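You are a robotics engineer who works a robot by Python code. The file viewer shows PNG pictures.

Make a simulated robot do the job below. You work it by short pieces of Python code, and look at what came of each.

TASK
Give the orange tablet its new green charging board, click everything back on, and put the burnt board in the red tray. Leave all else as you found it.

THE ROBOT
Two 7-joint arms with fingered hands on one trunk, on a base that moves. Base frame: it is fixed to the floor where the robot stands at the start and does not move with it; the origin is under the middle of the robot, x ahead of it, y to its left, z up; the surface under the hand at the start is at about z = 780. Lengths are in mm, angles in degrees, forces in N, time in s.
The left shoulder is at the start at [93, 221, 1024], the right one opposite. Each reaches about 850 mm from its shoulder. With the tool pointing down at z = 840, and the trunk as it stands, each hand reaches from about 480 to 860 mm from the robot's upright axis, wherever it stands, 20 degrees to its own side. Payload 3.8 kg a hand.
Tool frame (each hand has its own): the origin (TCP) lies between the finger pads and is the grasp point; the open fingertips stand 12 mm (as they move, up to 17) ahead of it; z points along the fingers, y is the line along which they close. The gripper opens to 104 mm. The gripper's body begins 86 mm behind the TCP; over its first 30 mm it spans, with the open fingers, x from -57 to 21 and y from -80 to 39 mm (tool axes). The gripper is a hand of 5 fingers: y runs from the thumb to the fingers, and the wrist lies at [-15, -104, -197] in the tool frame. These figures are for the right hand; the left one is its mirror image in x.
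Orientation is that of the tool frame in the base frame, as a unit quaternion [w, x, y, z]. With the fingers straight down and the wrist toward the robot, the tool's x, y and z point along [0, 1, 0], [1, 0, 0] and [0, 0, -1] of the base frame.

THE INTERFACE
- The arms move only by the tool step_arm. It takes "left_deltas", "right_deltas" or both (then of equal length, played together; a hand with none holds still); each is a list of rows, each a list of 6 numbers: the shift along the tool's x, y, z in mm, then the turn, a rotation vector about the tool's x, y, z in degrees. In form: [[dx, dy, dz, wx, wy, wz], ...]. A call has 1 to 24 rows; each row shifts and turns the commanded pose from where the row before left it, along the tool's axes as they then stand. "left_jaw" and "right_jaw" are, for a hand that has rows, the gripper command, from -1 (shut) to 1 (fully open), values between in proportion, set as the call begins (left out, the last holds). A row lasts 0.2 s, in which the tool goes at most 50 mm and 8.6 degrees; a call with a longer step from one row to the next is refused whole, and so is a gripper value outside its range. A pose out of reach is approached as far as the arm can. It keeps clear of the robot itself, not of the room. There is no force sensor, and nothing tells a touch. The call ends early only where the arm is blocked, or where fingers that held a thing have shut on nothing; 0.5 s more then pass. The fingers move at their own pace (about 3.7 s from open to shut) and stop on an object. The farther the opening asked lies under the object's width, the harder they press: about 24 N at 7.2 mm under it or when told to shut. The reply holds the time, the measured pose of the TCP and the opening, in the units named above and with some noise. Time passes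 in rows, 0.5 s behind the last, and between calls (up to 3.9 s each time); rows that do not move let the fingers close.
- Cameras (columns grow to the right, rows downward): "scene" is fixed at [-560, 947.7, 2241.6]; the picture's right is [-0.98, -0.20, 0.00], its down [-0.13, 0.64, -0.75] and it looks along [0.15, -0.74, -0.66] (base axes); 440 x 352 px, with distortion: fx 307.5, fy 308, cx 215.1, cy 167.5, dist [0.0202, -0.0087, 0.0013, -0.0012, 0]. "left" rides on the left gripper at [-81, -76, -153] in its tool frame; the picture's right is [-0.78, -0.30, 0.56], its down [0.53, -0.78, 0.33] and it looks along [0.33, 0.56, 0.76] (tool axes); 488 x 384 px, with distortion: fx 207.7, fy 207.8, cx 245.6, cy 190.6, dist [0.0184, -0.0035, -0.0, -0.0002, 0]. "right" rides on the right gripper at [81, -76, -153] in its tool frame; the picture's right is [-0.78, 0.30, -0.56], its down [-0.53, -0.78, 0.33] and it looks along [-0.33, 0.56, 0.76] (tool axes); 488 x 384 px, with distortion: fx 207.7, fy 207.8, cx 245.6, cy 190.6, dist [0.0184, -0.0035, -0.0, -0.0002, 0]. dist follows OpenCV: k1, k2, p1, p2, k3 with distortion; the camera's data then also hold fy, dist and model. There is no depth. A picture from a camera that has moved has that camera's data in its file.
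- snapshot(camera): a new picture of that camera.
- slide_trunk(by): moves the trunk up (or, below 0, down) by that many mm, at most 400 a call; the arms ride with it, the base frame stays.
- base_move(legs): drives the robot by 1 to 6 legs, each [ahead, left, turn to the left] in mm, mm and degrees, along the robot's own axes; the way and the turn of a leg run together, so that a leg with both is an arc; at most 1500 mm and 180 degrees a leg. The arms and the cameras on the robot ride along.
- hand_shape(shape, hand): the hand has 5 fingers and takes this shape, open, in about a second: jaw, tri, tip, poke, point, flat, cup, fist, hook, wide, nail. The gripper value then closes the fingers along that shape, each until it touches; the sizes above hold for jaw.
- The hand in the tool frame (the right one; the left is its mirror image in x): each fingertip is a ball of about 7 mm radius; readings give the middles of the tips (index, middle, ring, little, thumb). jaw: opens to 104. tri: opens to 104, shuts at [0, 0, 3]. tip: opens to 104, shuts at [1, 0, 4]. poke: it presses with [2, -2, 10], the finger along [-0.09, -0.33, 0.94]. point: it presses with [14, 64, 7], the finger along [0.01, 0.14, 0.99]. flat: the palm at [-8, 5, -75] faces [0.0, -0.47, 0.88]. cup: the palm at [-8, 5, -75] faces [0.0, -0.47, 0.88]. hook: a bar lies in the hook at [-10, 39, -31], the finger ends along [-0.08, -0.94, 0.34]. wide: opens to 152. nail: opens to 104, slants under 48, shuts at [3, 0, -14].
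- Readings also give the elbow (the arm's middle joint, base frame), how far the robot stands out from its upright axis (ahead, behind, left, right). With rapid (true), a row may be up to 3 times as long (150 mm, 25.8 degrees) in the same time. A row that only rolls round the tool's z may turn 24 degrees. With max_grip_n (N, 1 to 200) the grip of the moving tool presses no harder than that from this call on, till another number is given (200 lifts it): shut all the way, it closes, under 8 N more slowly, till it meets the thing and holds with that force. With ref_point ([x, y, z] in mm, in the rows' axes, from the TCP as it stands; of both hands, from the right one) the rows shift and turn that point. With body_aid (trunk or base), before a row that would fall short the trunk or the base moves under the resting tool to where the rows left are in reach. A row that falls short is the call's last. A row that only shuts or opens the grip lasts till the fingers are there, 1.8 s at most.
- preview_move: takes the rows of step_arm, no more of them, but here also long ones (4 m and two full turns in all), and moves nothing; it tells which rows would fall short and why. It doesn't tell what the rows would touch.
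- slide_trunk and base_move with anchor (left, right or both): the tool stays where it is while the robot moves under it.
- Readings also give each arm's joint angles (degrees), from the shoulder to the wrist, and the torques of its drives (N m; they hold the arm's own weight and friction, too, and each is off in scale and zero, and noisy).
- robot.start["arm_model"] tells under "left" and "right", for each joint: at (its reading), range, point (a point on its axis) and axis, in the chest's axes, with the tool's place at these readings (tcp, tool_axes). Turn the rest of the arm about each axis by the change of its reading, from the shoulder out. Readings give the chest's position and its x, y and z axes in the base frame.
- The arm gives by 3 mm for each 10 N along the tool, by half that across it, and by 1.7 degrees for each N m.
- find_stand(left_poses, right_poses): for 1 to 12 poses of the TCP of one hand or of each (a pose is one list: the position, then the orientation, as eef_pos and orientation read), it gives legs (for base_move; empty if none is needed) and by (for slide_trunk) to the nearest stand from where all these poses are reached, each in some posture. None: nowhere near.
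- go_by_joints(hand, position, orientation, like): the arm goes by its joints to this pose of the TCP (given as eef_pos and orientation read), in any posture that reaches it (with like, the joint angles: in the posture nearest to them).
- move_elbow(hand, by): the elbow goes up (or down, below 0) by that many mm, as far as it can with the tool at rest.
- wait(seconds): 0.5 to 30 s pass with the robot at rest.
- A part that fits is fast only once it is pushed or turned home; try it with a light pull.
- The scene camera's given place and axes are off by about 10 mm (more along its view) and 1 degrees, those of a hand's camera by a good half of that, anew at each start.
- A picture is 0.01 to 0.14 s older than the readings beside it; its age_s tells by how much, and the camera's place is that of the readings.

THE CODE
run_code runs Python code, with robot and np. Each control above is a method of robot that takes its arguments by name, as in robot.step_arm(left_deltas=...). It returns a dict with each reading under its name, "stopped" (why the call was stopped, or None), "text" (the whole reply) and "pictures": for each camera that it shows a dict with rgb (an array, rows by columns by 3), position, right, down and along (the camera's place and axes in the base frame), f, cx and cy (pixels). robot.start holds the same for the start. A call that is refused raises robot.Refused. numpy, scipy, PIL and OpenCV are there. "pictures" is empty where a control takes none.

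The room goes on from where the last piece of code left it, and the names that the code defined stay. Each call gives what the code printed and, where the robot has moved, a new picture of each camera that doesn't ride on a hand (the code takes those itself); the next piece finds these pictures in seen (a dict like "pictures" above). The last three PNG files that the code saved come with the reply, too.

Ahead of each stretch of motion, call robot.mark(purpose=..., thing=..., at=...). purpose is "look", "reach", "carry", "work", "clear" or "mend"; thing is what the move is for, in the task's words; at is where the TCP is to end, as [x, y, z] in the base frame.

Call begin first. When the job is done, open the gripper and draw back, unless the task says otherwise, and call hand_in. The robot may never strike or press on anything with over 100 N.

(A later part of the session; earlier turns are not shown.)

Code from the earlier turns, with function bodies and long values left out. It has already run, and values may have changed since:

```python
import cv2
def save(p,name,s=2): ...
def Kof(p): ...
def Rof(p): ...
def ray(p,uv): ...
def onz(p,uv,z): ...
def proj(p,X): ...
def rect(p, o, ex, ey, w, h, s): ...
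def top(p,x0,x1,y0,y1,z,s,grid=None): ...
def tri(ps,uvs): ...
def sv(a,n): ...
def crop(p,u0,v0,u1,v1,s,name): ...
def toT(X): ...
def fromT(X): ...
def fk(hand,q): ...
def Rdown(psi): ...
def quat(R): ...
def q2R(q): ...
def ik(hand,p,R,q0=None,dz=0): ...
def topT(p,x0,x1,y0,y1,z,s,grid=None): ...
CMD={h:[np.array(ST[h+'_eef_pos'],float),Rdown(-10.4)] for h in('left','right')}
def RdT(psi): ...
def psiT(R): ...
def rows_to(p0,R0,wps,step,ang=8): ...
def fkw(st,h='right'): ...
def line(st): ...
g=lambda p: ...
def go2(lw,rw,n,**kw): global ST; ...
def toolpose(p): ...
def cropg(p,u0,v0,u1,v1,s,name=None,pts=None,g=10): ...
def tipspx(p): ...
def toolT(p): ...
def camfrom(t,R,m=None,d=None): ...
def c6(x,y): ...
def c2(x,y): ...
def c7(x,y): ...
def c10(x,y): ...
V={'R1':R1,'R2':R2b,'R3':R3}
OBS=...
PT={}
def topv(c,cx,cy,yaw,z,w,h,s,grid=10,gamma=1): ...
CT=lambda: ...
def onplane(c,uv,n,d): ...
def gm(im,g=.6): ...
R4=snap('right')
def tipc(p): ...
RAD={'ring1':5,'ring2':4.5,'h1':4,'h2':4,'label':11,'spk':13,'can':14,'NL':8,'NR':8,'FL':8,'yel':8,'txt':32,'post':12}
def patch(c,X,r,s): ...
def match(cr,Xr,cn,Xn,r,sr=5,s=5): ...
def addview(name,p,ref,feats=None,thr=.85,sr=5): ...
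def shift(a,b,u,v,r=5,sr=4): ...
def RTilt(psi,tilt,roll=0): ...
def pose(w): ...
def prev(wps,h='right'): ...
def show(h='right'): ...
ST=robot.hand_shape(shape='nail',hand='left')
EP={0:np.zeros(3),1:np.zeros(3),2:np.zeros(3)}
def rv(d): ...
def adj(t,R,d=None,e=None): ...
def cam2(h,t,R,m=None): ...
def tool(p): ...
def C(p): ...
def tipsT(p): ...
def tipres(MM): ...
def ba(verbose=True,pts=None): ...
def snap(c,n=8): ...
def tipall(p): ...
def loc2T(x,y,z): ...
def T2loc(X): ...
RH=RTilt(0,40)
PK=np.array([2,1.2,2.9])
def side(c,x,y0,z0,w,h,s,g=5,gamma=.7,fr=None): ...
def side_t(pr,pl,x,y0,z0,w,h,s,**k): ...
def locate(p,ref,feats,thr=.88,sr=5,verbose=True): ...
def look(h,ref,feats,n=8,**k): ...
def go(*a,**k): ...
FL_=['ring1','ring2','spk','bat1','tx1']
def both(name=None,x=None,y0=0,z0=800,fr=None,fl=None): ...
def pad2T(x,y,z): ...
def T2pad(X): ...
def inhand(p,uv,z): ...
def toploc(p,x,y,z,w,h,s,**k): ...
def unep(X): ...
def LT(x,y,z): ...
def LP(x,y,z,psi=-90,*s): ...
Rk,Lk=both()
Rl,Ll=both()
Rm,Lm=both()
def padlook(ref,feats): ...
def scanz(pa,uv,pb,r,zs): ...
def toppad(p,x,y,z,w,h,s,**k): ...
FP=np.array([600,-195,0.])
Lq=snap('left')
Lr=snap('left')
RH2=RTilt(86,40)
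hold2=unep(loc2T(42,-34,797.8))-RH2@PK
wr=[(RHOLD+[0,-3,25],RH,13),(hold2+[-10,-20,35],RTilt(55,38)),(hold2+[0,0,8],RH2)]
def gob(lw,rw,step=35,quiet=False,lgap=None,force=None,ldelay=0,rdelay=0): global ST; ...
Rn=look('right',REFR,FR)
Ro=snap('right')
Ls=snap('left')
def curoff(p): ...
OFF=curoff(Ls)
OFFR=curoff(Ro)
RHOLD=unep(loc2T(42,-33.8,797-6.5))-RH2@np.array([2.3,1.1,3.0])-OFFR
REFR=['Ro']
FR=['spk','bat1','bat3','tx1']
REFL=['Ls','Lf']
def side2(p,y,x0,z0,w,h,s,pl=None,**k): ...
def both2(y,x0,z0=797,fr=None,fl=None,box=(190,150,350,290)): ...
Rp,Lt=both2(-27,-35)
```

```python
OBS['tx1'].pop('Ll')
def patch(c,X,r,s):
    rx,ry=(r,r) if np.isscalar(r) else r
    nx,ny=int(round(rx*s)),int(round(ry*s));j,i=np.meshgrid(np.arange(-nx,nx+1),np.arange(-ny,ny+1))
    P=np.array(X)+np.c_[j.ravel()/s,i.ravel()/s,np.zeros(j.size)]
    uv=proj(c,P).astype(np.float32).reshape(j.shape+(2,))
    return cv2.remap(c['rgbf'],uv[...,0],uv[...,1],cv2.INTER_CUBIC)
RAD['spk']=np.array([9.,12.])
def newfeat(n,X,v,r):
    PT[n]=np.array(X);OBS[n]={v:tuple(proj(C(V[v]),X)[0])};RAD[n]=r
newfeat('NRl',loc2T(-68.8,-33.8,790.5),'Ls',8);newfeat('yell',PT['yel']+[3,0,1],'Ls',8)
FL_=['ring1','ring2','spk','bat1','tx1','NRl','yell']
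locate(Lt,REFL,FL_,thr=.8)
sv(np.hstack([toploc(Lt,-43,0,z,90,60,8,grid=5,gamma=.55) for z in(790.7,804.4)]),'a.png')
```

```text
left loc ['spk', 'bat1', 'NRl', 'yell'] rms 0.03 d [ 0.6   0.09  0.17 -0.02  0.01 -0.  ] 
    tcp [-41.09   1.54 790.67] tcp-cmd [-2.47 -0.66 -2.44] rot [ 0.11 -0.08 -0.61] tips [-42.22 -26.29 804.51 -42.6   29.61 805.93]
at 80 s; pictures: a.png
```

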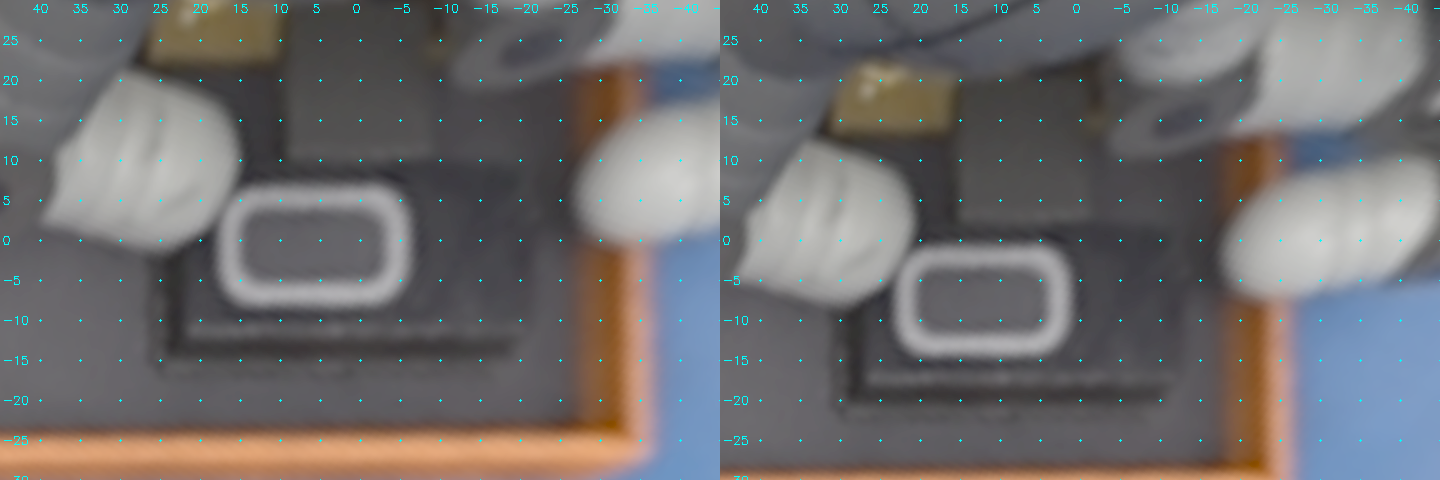

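```python
OFF=curoff(Lt)
go([LP(-41.3,1.0,783)],'left',step=2.6)
Rq,Lu=both2(-27,-35)
robot.mark(purpose='work',thing='speaker',at=list(fromT(LT(-41.3,1,797))))
if tool(Lu)[0][2]<785:
    go([LP(-41.3,1.0,783)],'left',jaw=-1,force=14)
    Rq,Lu=both2(-27,-35)
```

```text
t 80.9 left pos [ 719.71 -501.01  782.5 ] cmd [ 721.35 -500.46  785.44] rot err [0.05 0.22 0.23] gap 42.3 tips [-1.0, 27.8, -13.9] [-1.6, -28.1, -15.2]
   q [81.4, 20.7, -61.4, 82.4, 87.0, -75.9, -41.7] tau [15.47, -0.8, 7.68, 3.46, 0.45, 0.57, -0.09]
no features
left loc ['spk', 'bat1', 'NRl', 'yell'] rms 0.04 d [ 0.29  0.62  1.18 -0.02  0.01 -0.02] 
    tcp [-41.87   2.04 783.68] tcp-cmd [-2.98  0.42 -1.76] rot [ 0.02 -0.21 -0.63] tips [-43.05 -25.76 797.56 -43.41  30.14 798.89]
t 82.0 left pos [ 718.69 -500.36  782.9 ] cmd [ 721.35 -500.46  785.44] rot err [0.05 0.22 0.23] gap 38.4 tips [-1.2, 27.1, -12.8] [-1.7, -25.7, -15.1]
   q [81.4, 20.6, -61.4, 82.4, 87.1, -75.9, -41.7] tau [15.28, -0.6, 7.6, 2.72, 0.19, 0.11, -0.13]
no features
left loc ['bat1', 'NRl', 'yell'] rms 0.03 d [ 1.27 -0.95  1.05 -0.01  0.02  0.02] 
    tcp [-41.87   1.13 783.95] tcp-cmd [-3.04 -0.49 -1.5 ] rot [ 0.02 -0.2  -0.59] tips [-43.21 -25.98 796.73 -43.53  26.82 799.06]
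at 82 s; pictures: scene, a.png
```

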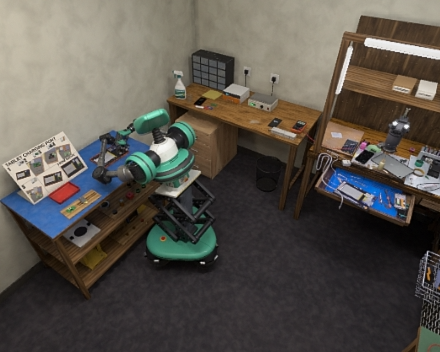

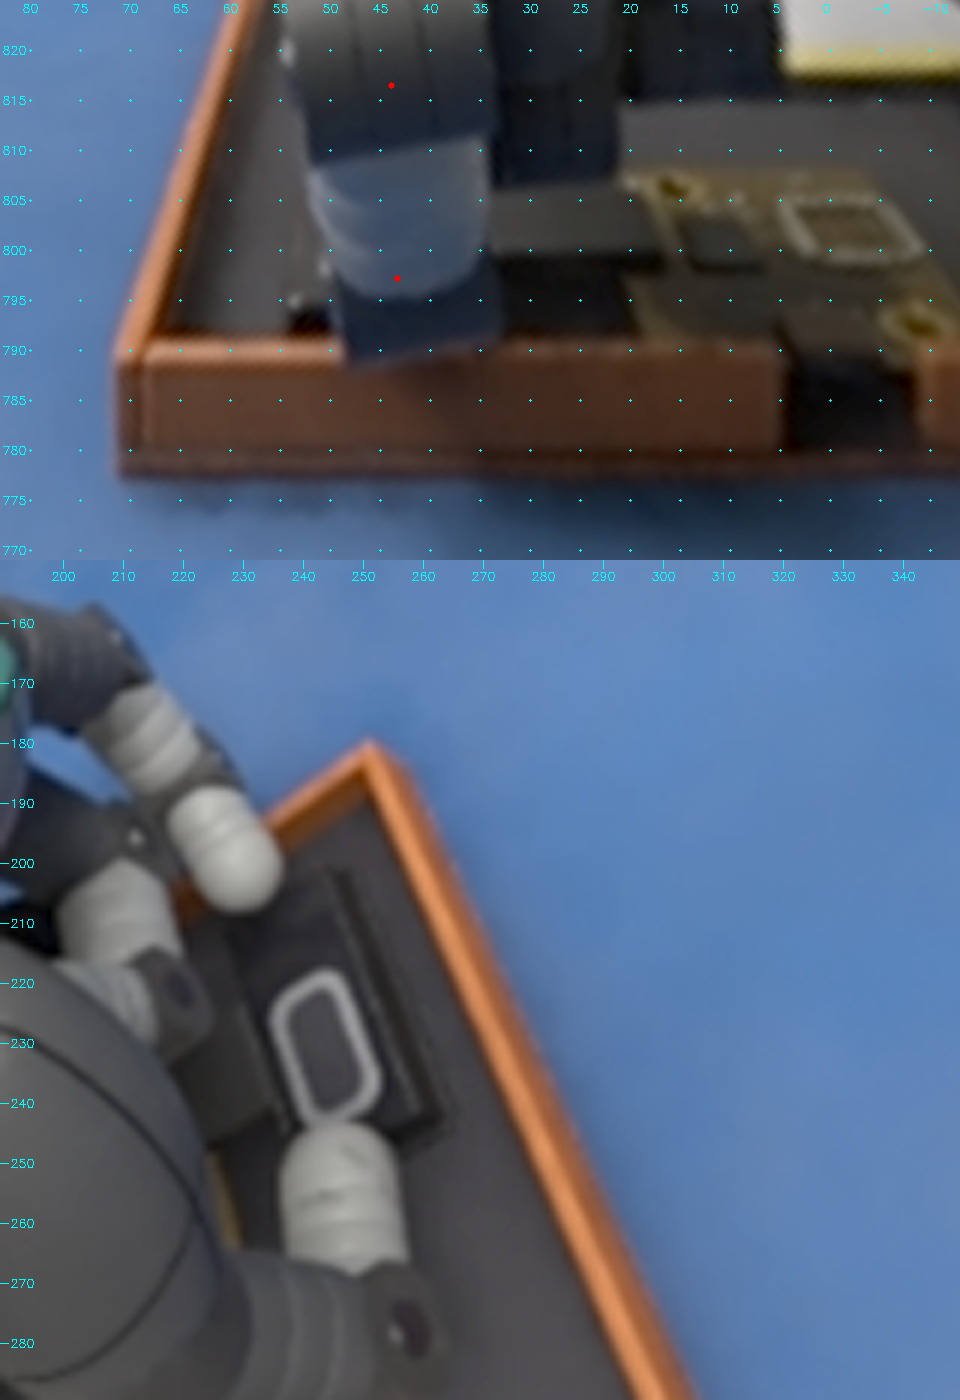

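```python
go([LP(-41.3,1.0,798)],'left',step=2)
Rr,Lv=both2(-22,-35)
```

```text
t 84.1 left pos [ 718.87 -500.28  797.9 ] cmd [ 721.35 -500.46  800.44] rot err [0.16 0.2  0.23] gap 37.4 tips [-1.2, 27.1, -12.8] [-2.7, -26.7, -14.1]
   q [82.5, 20.4, -60.8, 82.6, 87.5, -77.2, -40.8] tau [15.83, -1.12, 8.0, 3.16, 0.44, 0.65, -0.12]
left loc ['bat1', 'NRl', 'yell'] rms 0.04 d [ 1.35 -0.99 -0.17 -0.01 -0.01  0.04] 
    tcp [-41.6    1.19 797.73] tcp-cmd [-2.77 -0.45 -2.71] rot [ 0.14 -0.22 -0.57] tips [-42.94 -25.94 810.45 -44.27  27.86 811.89]
at 84 s; pictures: scene, a.png
```

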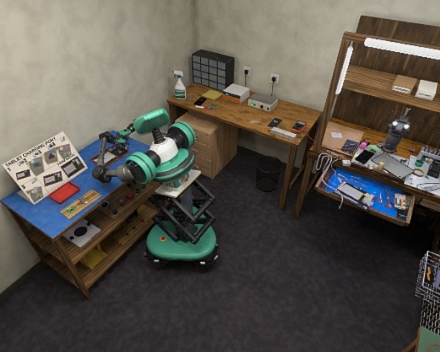

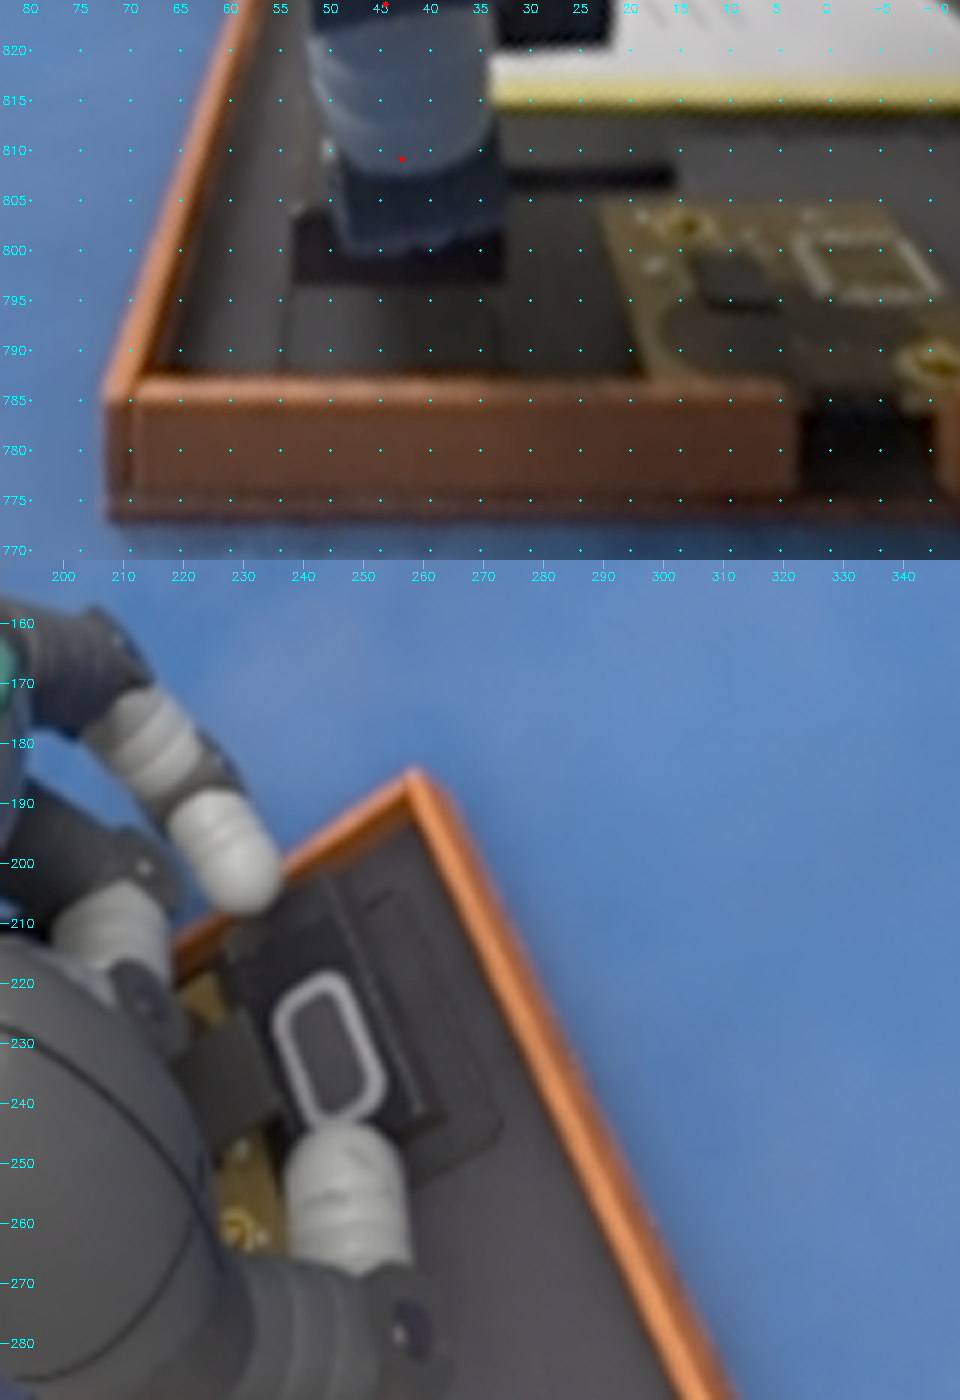

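```python
SP=np.array([632,-440,0.])
robot.mark(purpose='carry',thing='speaker',at=list(fromT(SP+[0,0,781])))
go([LP(-50,7,808,-90,14),(SP+[6,-4,802],-94,24),(SP+[0,0,787],-94,9),(SP+[0,0,782.6],-94,2.2)],'left')
Lw=snap('left');Rs=snap('right');print(shift(Lv,Lw,244,228,10,4))
cropg(Lw,190,150,350,300,5,'a.png');save(Rs,'b.png')
```

```text
t 86.6 left pos [ 630.76 -441.74  780.2 ] cmd [ 632.  -440.   782.6] rot err [0.03 0.11 0.1 ] gap 37.4 tips [-1.2, 27.1, -12.8] [-1.3, -26.7, -14.3]
   q [73.2, 39.3, -59.1, 109.9, 88.2, -74.2, -33.8] tau [12.45, -0.08, 7.06, 2.41, 0.21, 0.61, -0.08]
(0.0, -0.125, 0.99)
at 87 s; pictures: scene, a.png, b.png
```

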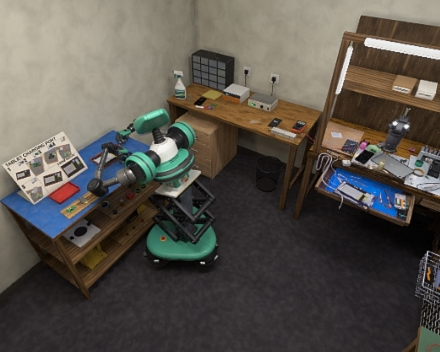

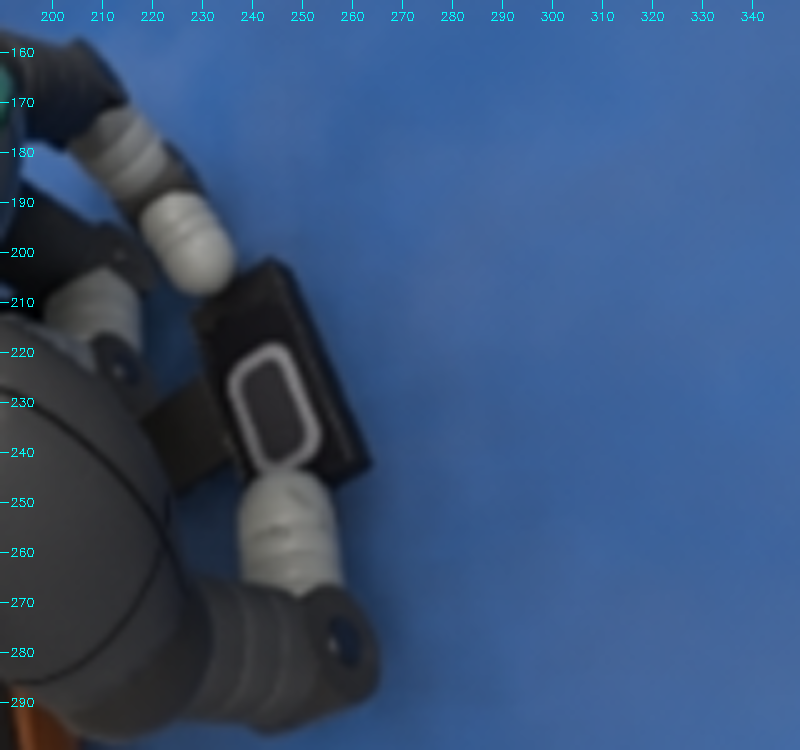

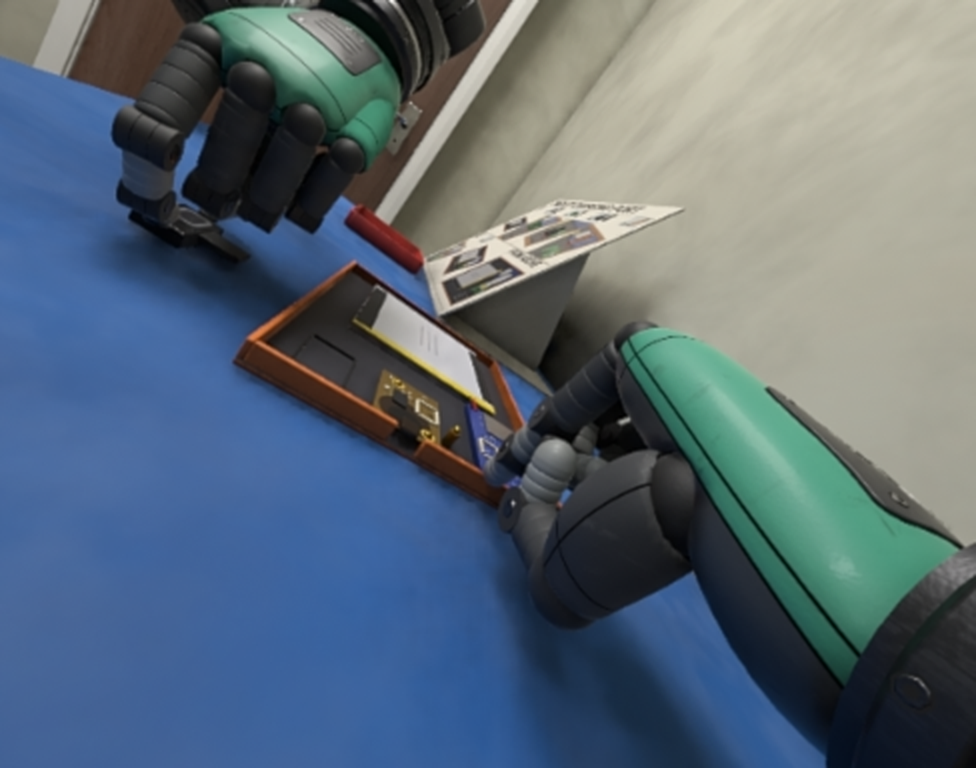

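```python
robot.mark(purpose='clear',thing='speaker',at=list(fromT(SP+[0,0,803])))
go([(SP+[0,0,783],-94)],'left',gap=47)
Lx=snap('left');print(shift(Lw,Lx,244,228,10,4))
w=[(SP+[2,0,804],-92,11),LP(-65,35,818,-35),LP(-3,8,812,0)]
prev(w+[LP(.6,5.2,780,0)],'left')
robot.mark(purpose='reach',thing='burnt board',at=list(fromT(LT(.6,5.2,780))))
go(w,'left')
Ly=snap('left');Rt=snap('right')
addview('Ly',Ly,['R4','R3'],['ring1','ring2','bat1','NR','yel','tx1'],.75)
cropg(Ly,150,130,380,330,5,'a.png',[OBS[n]['Ly'] for n in OBS if 'Ly' in OBS[n]]);cropg(Rt,100,80,280,270,6,'b.png')
```

```text
t 87.9 left pos [ 630.75 -440.67  780.7 ] cmd [ 632. -440.  783.] rot err [0.03 0.11 0.1 ] gap 47.4 tips [-0.5, 30.0, -14.3] [-1.0, -32.3, -14.3]
   q [73.2, 39.4, -59.0, 109.9, 88.3, -74.3, -34.0] tau [12.98, -0.17, 7.85, 2.9, 0.4, 0.66, -0.07]
(0.0, -0.125, 1.0)
every row is in reach
t 91.2 left pos [ 759.39 -496.71  812.3 ] cmd [ 760.01 -495.89  814.44] rot err [ 0.16 -0.04 -0.03] gap 47.4 tips [-0.5, 30.0, -14.3] [-1.0, -32.3, -14.3]
   q [83.3, 16.1, -66.2, 96.2, 34.2, -91.7, 62.0] tau [14.73, -1.33, 7.65, 3.15, -0.76, 0.52, -0.11]
Ly ring1 0.92 [-0.9  0.5]; ring2 0.84 [-1.   0.6]; bat1 x(0.45); NR 0.97 [0.1 0.8]; yel x(0.16); tx1 x(0.00)
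at 91 s; pictures: scene, a.png, b.png
```

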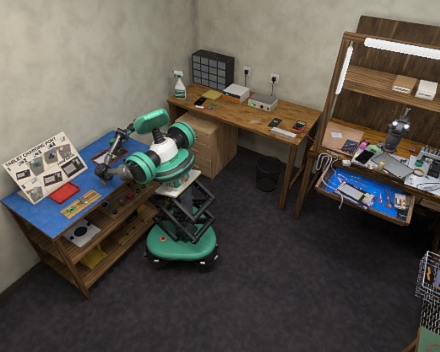

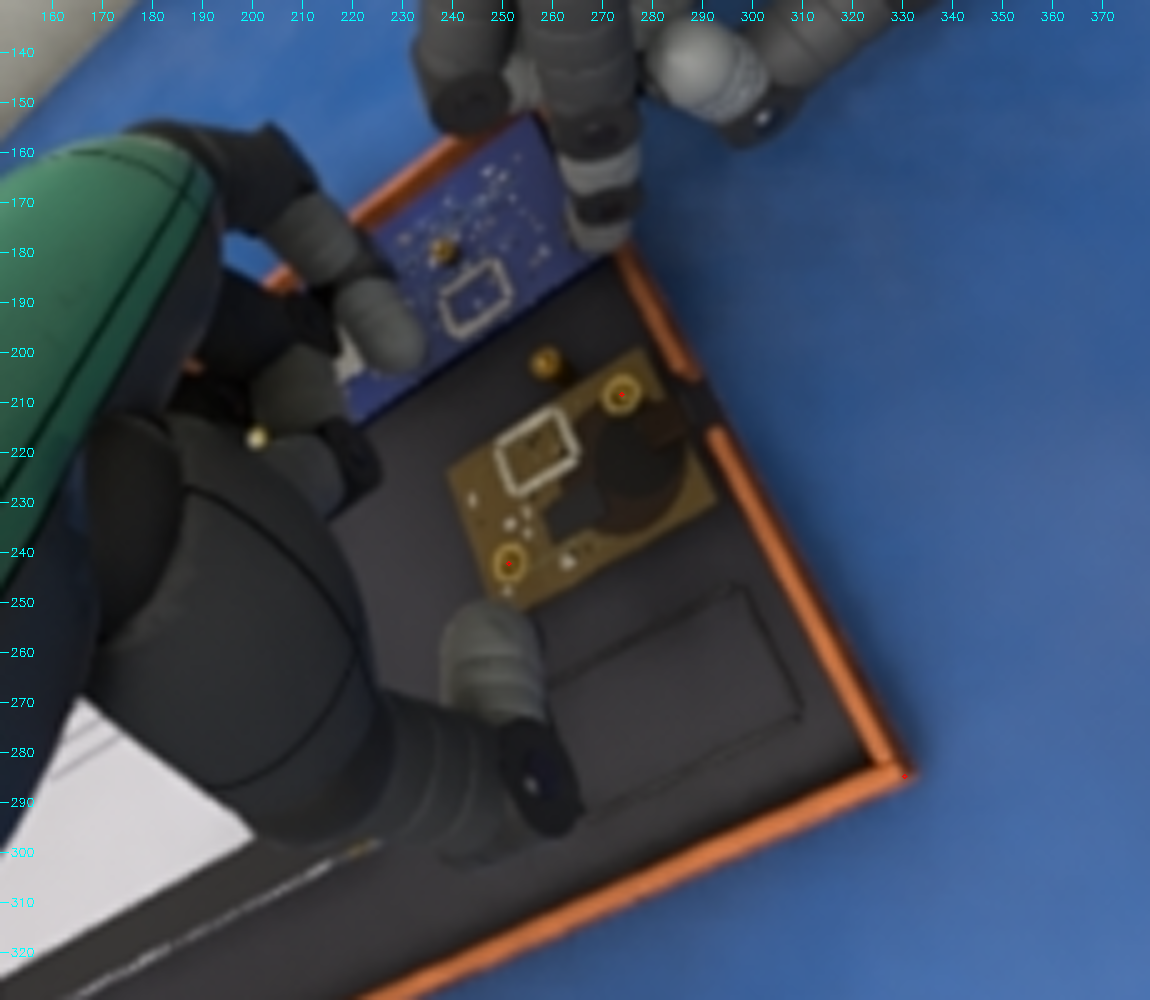

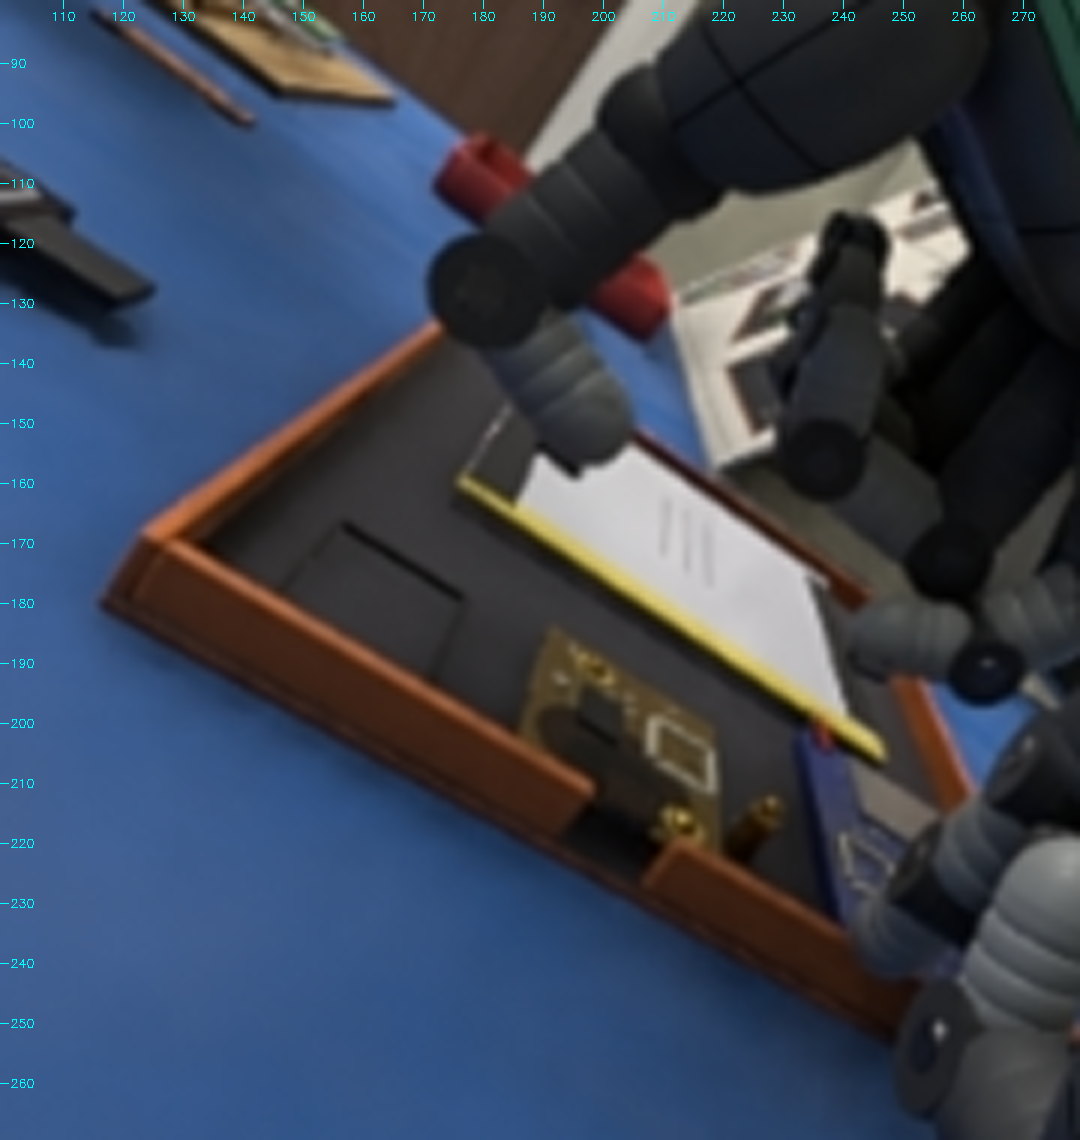

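```python
def c5(x,y): return (150+(x+.5)/5-.5,130+(y+.5)/5-.5)
def c6b(x,y): return (100+(x+.5)/6-.5,80+(y+.5)/6-.5)
OBS['NR'].pop('Ly')
for n,uv,z,r_ in[('sk1',c5(537,451),788.5,np.array([8.,10.5])),('sk2',c5(476,297),788.5,np.array([8.,10.5])),('po1',c5(545,361),791,4.5),('po2',c5(443,251),791,4.5)]:
    OBS[n]={'Ly':uv};PT[n]=onz(C(Ly),uv,z)[0];RAD[n]=r_
addview('Lm',Lm,['Ly'],['sk1'],.5);addview('Rn',Rn,['Ly'],['sk1','sk2'],.5);addview('Rs',Rs,['Ly'],['sk1','sk2'],.5)
addview('Rs',Rs,['R4'],['bat1','bat3','bat4','tx1','tx2'],.7)
OBS['ring1']['Rs']=c6b(598,667);OBS['ring2']['Rs']=c6b(682,825)
print(shift(Rs,Rt,213,205,8))
ba(False,['sk1','sk2','ring1','ring2']);print(Rs['d'],Ly['d'],T2loc([PT[n] for n in('sk1','sk2','ring1','ring2','f1','f2','h1','h2')]))
sv(toploc(Ly,15,0,787,90,130,9,grid=5),'a.png')
cropg(Rs,170,140,260,240,10,'b.png',proj(C(Rs),[PT[n] for n in('sk1','sk2','ring1','ring2','h1','h2','bat1','tx1')]))
```

```text
Lm sk1 0.66 [-0.1 -0.6]
Rn sk1 0.81 [0.2 0.7]; sk2 0.76 [0.5 0.9]
Rs sk1 0.90 [-0.6  0.4]; sk2 x(0.35)
Rs bat1 0.87 [-0.6  0.1]; bat3 0.84 [-0.3  0.1]; bat4 x(0.00); tx1 0.88 [-0.7 -0.1]; tx2 0.75 [-0.3  0.2]
(0.0, -0.125, 0.98)
mount R [ 6.8   2.68  0.55 -0.31  0.3  -0.18] [0.43 0.36 0.49 0.09 0.09 0.1 ] 
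      L [-2.66 -3.82 -7.92  0.58 -0.42  0.42] [0.65 0.52 0.53 0.12 0.15 0.09] 
 EP {0: array([ 1.03, -0.73,  0.01]), 1: array([-0.05,  0.85,  0.01]), 2: array([0., 0., 0.]), 3: array([-1.24,  0.16, -0.26]), 4: array([-1.64, -0.12, -0.37])}
ring1 [ 753.45 -486.86  787.46] [0.44 0.37 0.38] 21
ring2 [ 770.07 -525.45  787.19] [0.46 0.38 0.39] 15
sk1 [ 770.1  -503.46  788.2 ] [0.49 0.42 0.42] 4
sk2 [ 811.76 -506.66  788.32] [0.78 0.48 0.62] 2
[ 0.21 -0.16  0.12  0.1   0.01 -0.01] [-0.09 -0.49 -0.16 -0.01  0.01 -0.01] [[  9.97   2.24 788.2 ]
 [ 51.75   1.96 788.32]
 [ -7.8   17.64 787.46]
 [ 11.47 -19.7  787.19]
 [  9.78   1.72 792.27]
 [ 52.19   2.79 791.68]
 [ 25.2   -7.79 792.25]
 [ 67.17   4.77 792.4 ]]
at 91 s; pictures: a.png, b.png
```

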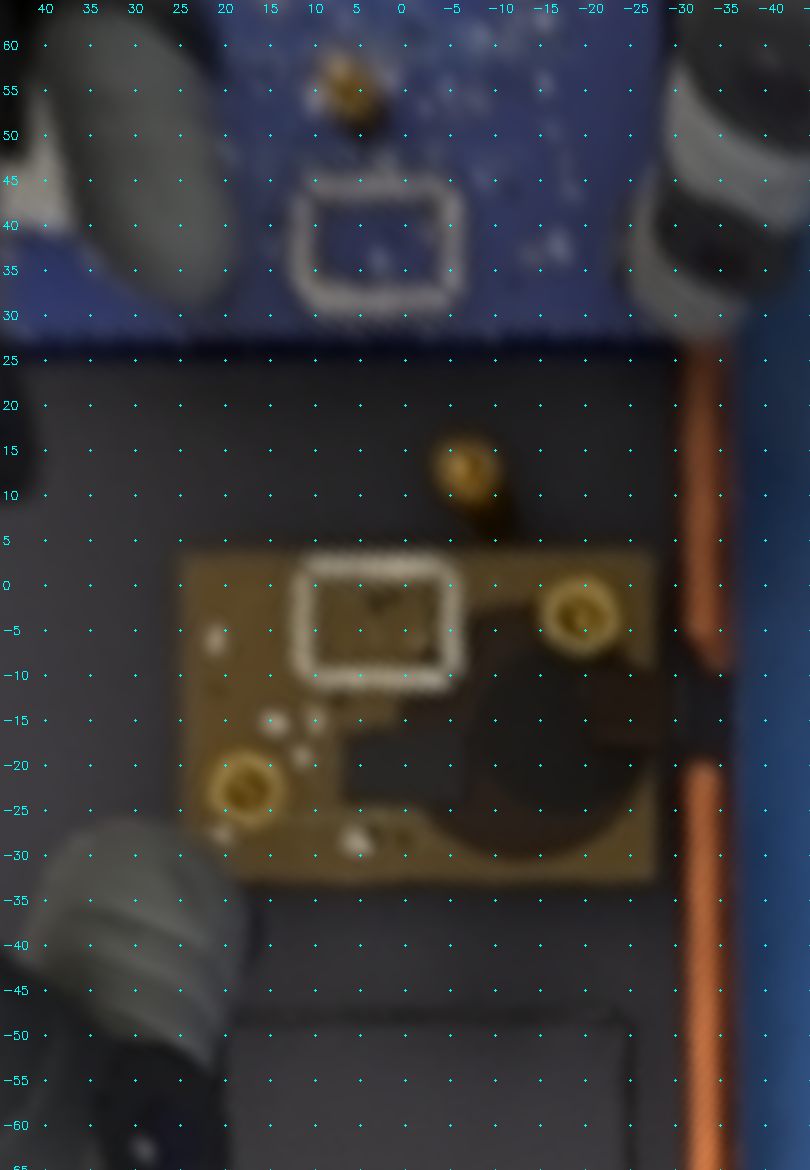

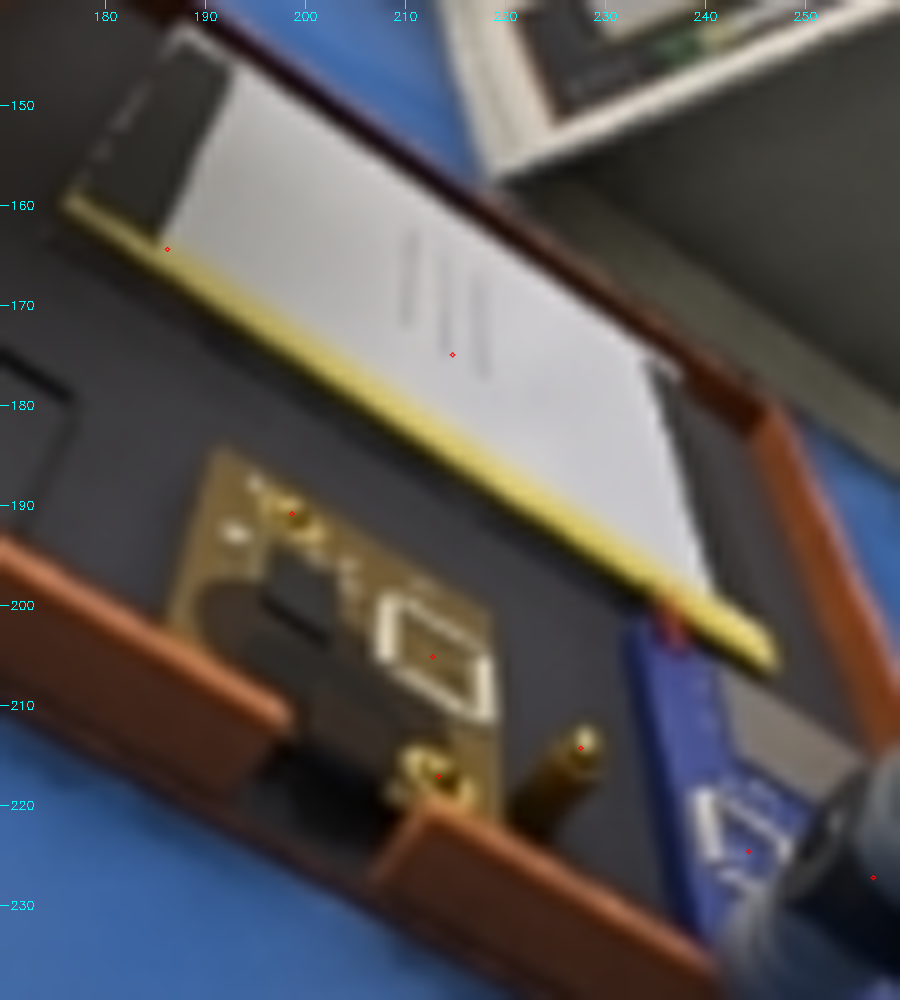

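```python
newfeat('NRm',loc2T(-68.8,-33.8,790.7),'Ly',8);newfeat('nt1',loc2T(-7,-33.8,790.7),'Ly',5);newfeat('blu',loc2T(70,-10,787),'Ly',10)
for n in('po1','po2'): PT[n]=onz(C(Ly),OBS[n]['Ly'],791.3)[0]
FB=['NRm','nt1','blu','sk2','po1','po2'];REFL=['Ly'];REFR=['Rs']
OFF=curoff(Ly);print(OFF)
def rfix(ref,spots):
    # the holding hand stands still: take the fitted pose of ref, corrected by the small shift of fixed marks
    p=snap('right');p['st']=ref['st'];p['d']=ref['d'].copy();p['ep']=ref['ep']
    s=np.array([shift(ref,p,*a) for a in spots]);ok=s[:,2]>.9
    m=np.median(s[ok,:2],0) if ok.any() else np.zeros(2)
    if abs(m).max()>.3 or not ok.any(): print('right view shifted',s)
    p['rgbf']=cv2.warpAffine(p['rgbf'],np.float32([[1,0,-m[0]],[0,1,-m[1]]]),(488,384),flags=cv2.INTER_CUBIC);p['rgb']=np.clip(p['rgbf']+.5,0,255).astype(np.uint8)
    return p
RREF=Rs;RSP=[(124,170,7),(195,213,4),(212,224,4),(226,217,5)]
def both2(y,x0,z0=797,fl=None,box=(190,150,350,290)):
    pr=rfix(RREF,RSP);pl=look('left',REFL,fl or FL_,thr=.8)
    sv(np.vstack([side2(pr,y,x0,z0,96,56,10,pl),gm(cropg(pl,*box,6),.75)]),'a.png');return pr,pl
go([LP(.6,5.2,796,0,9),LP(.6,5.2,786,0,5)],'left',gap=37)
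Ru,Lz=both2(3.5,0,fl=FB+['ring1','ring2','sk1'])
```

```text
[-0.72 -1.3  -2.3 ]
t 92.5 left pos [ 762.24 -500.72  785.2 ] cmd [ 763.29 -498.42  788.3 ] rot err [ 0.1   0.06 -0.14] gap 36.9 tips [-2.0, 25.1, -13.5] [-1.4, -26.3, -15.7]
   q [82.1, 15.9, -68.8, 94.4, 32.6, -88.7, 63.3] tau [15.33, -1.48, 8.08, 3.41, -0.65, 0.33, -0.09]
left loc ['NRm', 'nt1', 'blu', 'po1', 'po2', 'ring1', 'ring2', 'sk1'] rms 0.21 d [ 0.67  0.28  0.13 -0.03 -0.01  0.15] 
    tcp [  0.99   4.5  785.33] tcp-cmd [-1.99 -2.16 -2.97] rot [ 0.04  0.08 -0.09] tips [ 26.12   2.62 798.79 -25.28   2.96 801.06]
at 92 s; pictures: scene, a.png
```

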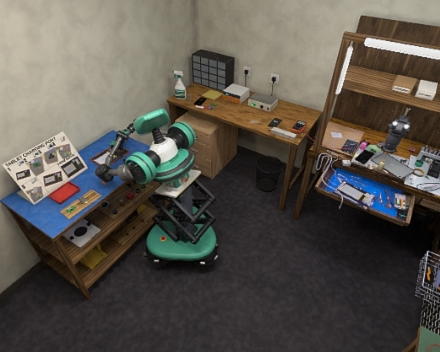

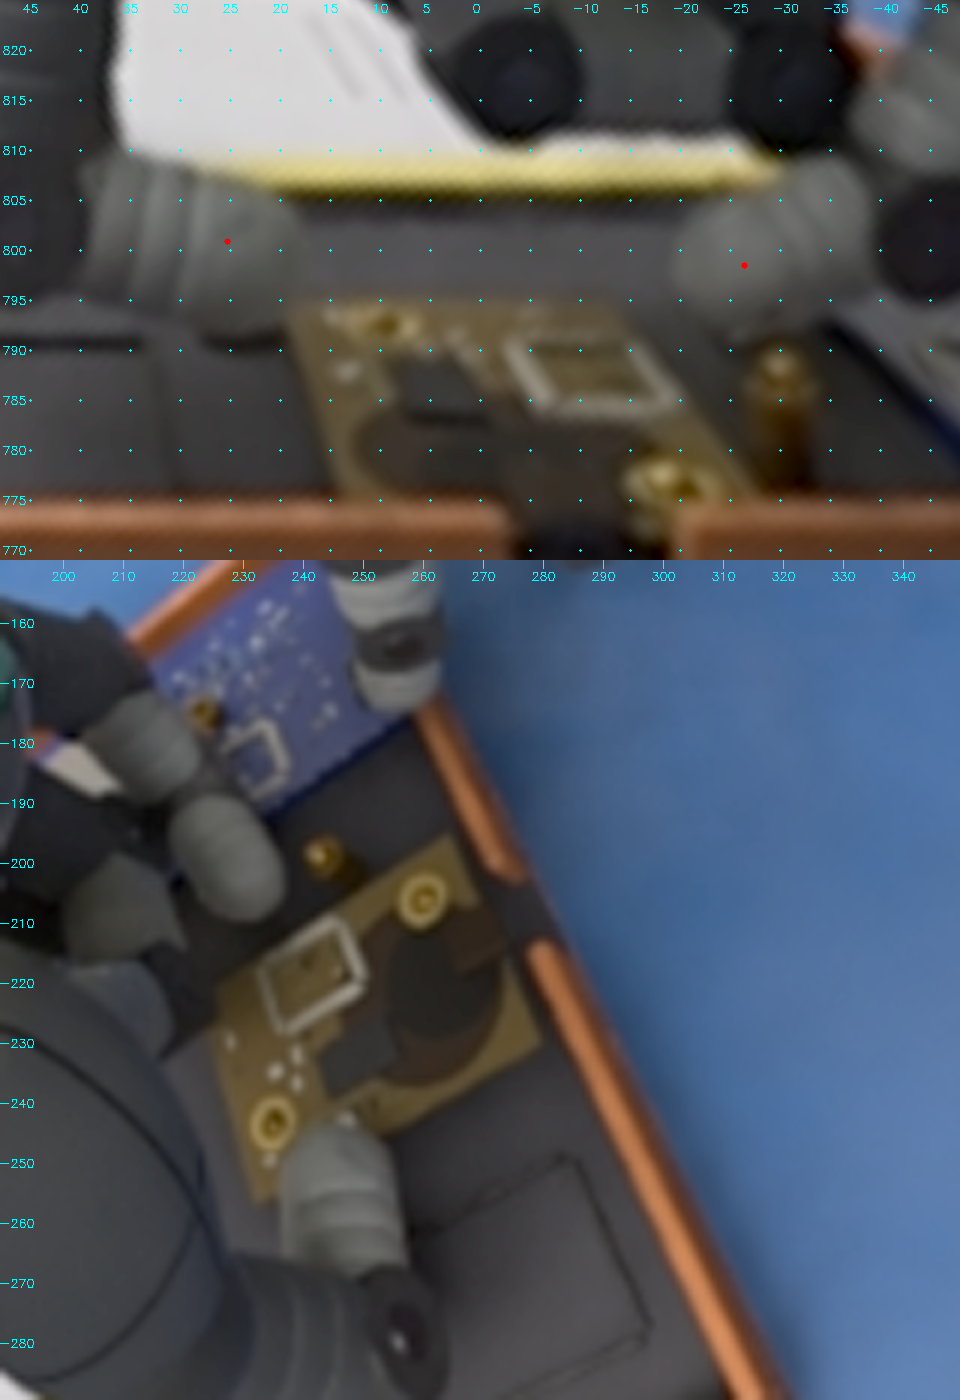

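```python
OFF=curoff(Lz)
go([LP(.6,5.2,779.8,0)],'left',step=2,quiet=True)
robot.mark(purpose='work',thing='burnt board',at=list(fromT(LT(.6,5.2,796))))
go([LP(.6,5.2,779.8,0)],'left',jaw=-1,force=14)
Rv,LA=both2(3.5,0,fl=FB+['ring1','ring2','sk1'])
```

```text
t 96.5 left pos [ 763.77 -498.14  779.5 ] cmd [ 762.94 -497.7   782.77] rot err [ 0.06 -0.1  -0.29] gap 1.5 tips [-4.2, 8.1, -13.1] [-3.4, -7.8, -16.1]
   q [81.7, 16.2, -68.8, 94.3, 32.3, -88.1, 63.3] tau [13.7, -2.49, 6.44, 4.18, 0.22, -0.03, -0.17]
right view shifted [[ 1.    4.    0.25]
 [-1.62 -0.25  0.73]
 [-2.5  -0.25  0.83]
 [-4.   -4.    0.29]]
no features
at 97 s; pictures: scene, a.png
```

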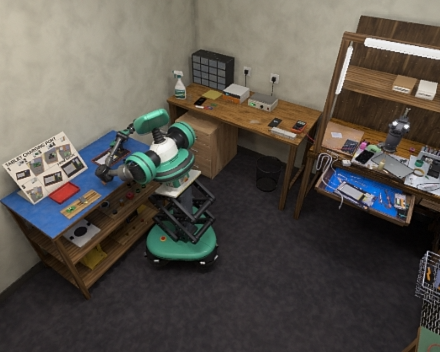

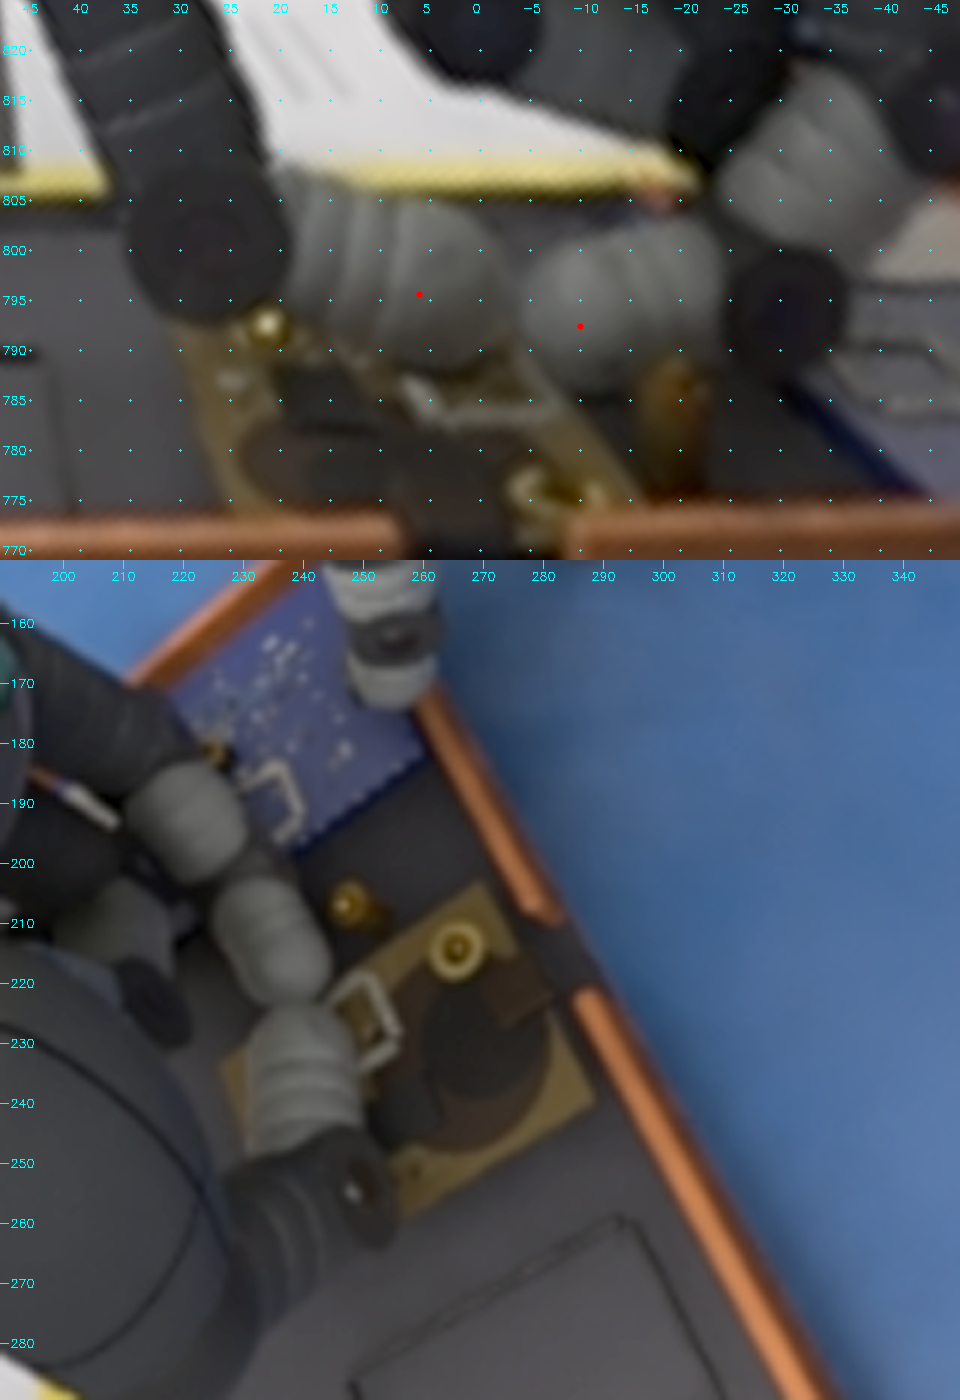

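```python
robot.mark(purpose='mend',thing='burnt board',at=list(fromT(LT(-10,5.2,780))))
go([LP(1.5,5.2,790,0)],'left',step=5,quiet=True)
go([LP(-9.5,5.2,790,0)],'left',step=2,gap=38,hold=1)
EP[5]=EP[4]+[11,0,3];ENOW=5
LB=snap('left');Rw=snap('right')
cropg(LB,190,130,350,330,6,'a.png',proj(C(LB),[PT[n] for n in FB+['ring1','ring2','sk1']]))
cropg(Rw,100,80,280,270,6,'b.png',proj(C(Rw),[PT[n] for n in FB+['ring1','ring2','sk1','bat1','tx1']]))
```

```text
t 99.3 left pos [ 752.55 -496.4   790.1 ] cmd [ 752.86 -497.06  792.97] rot err [ 0.06 -0.1  -0.14] gap 37.3 tips [-2.4, 26.2, -12.5] [-1.0, -27.4, -14.5]
   q [81.6, 17.1, -68.2, 97.6, 32.6, -90.5, 64.0] tau [14.56, -1.52, 7.81, 3.15, -0.75, 0.34, -0.06]
at 99 s; pictures: scene, a.png, b.png
```

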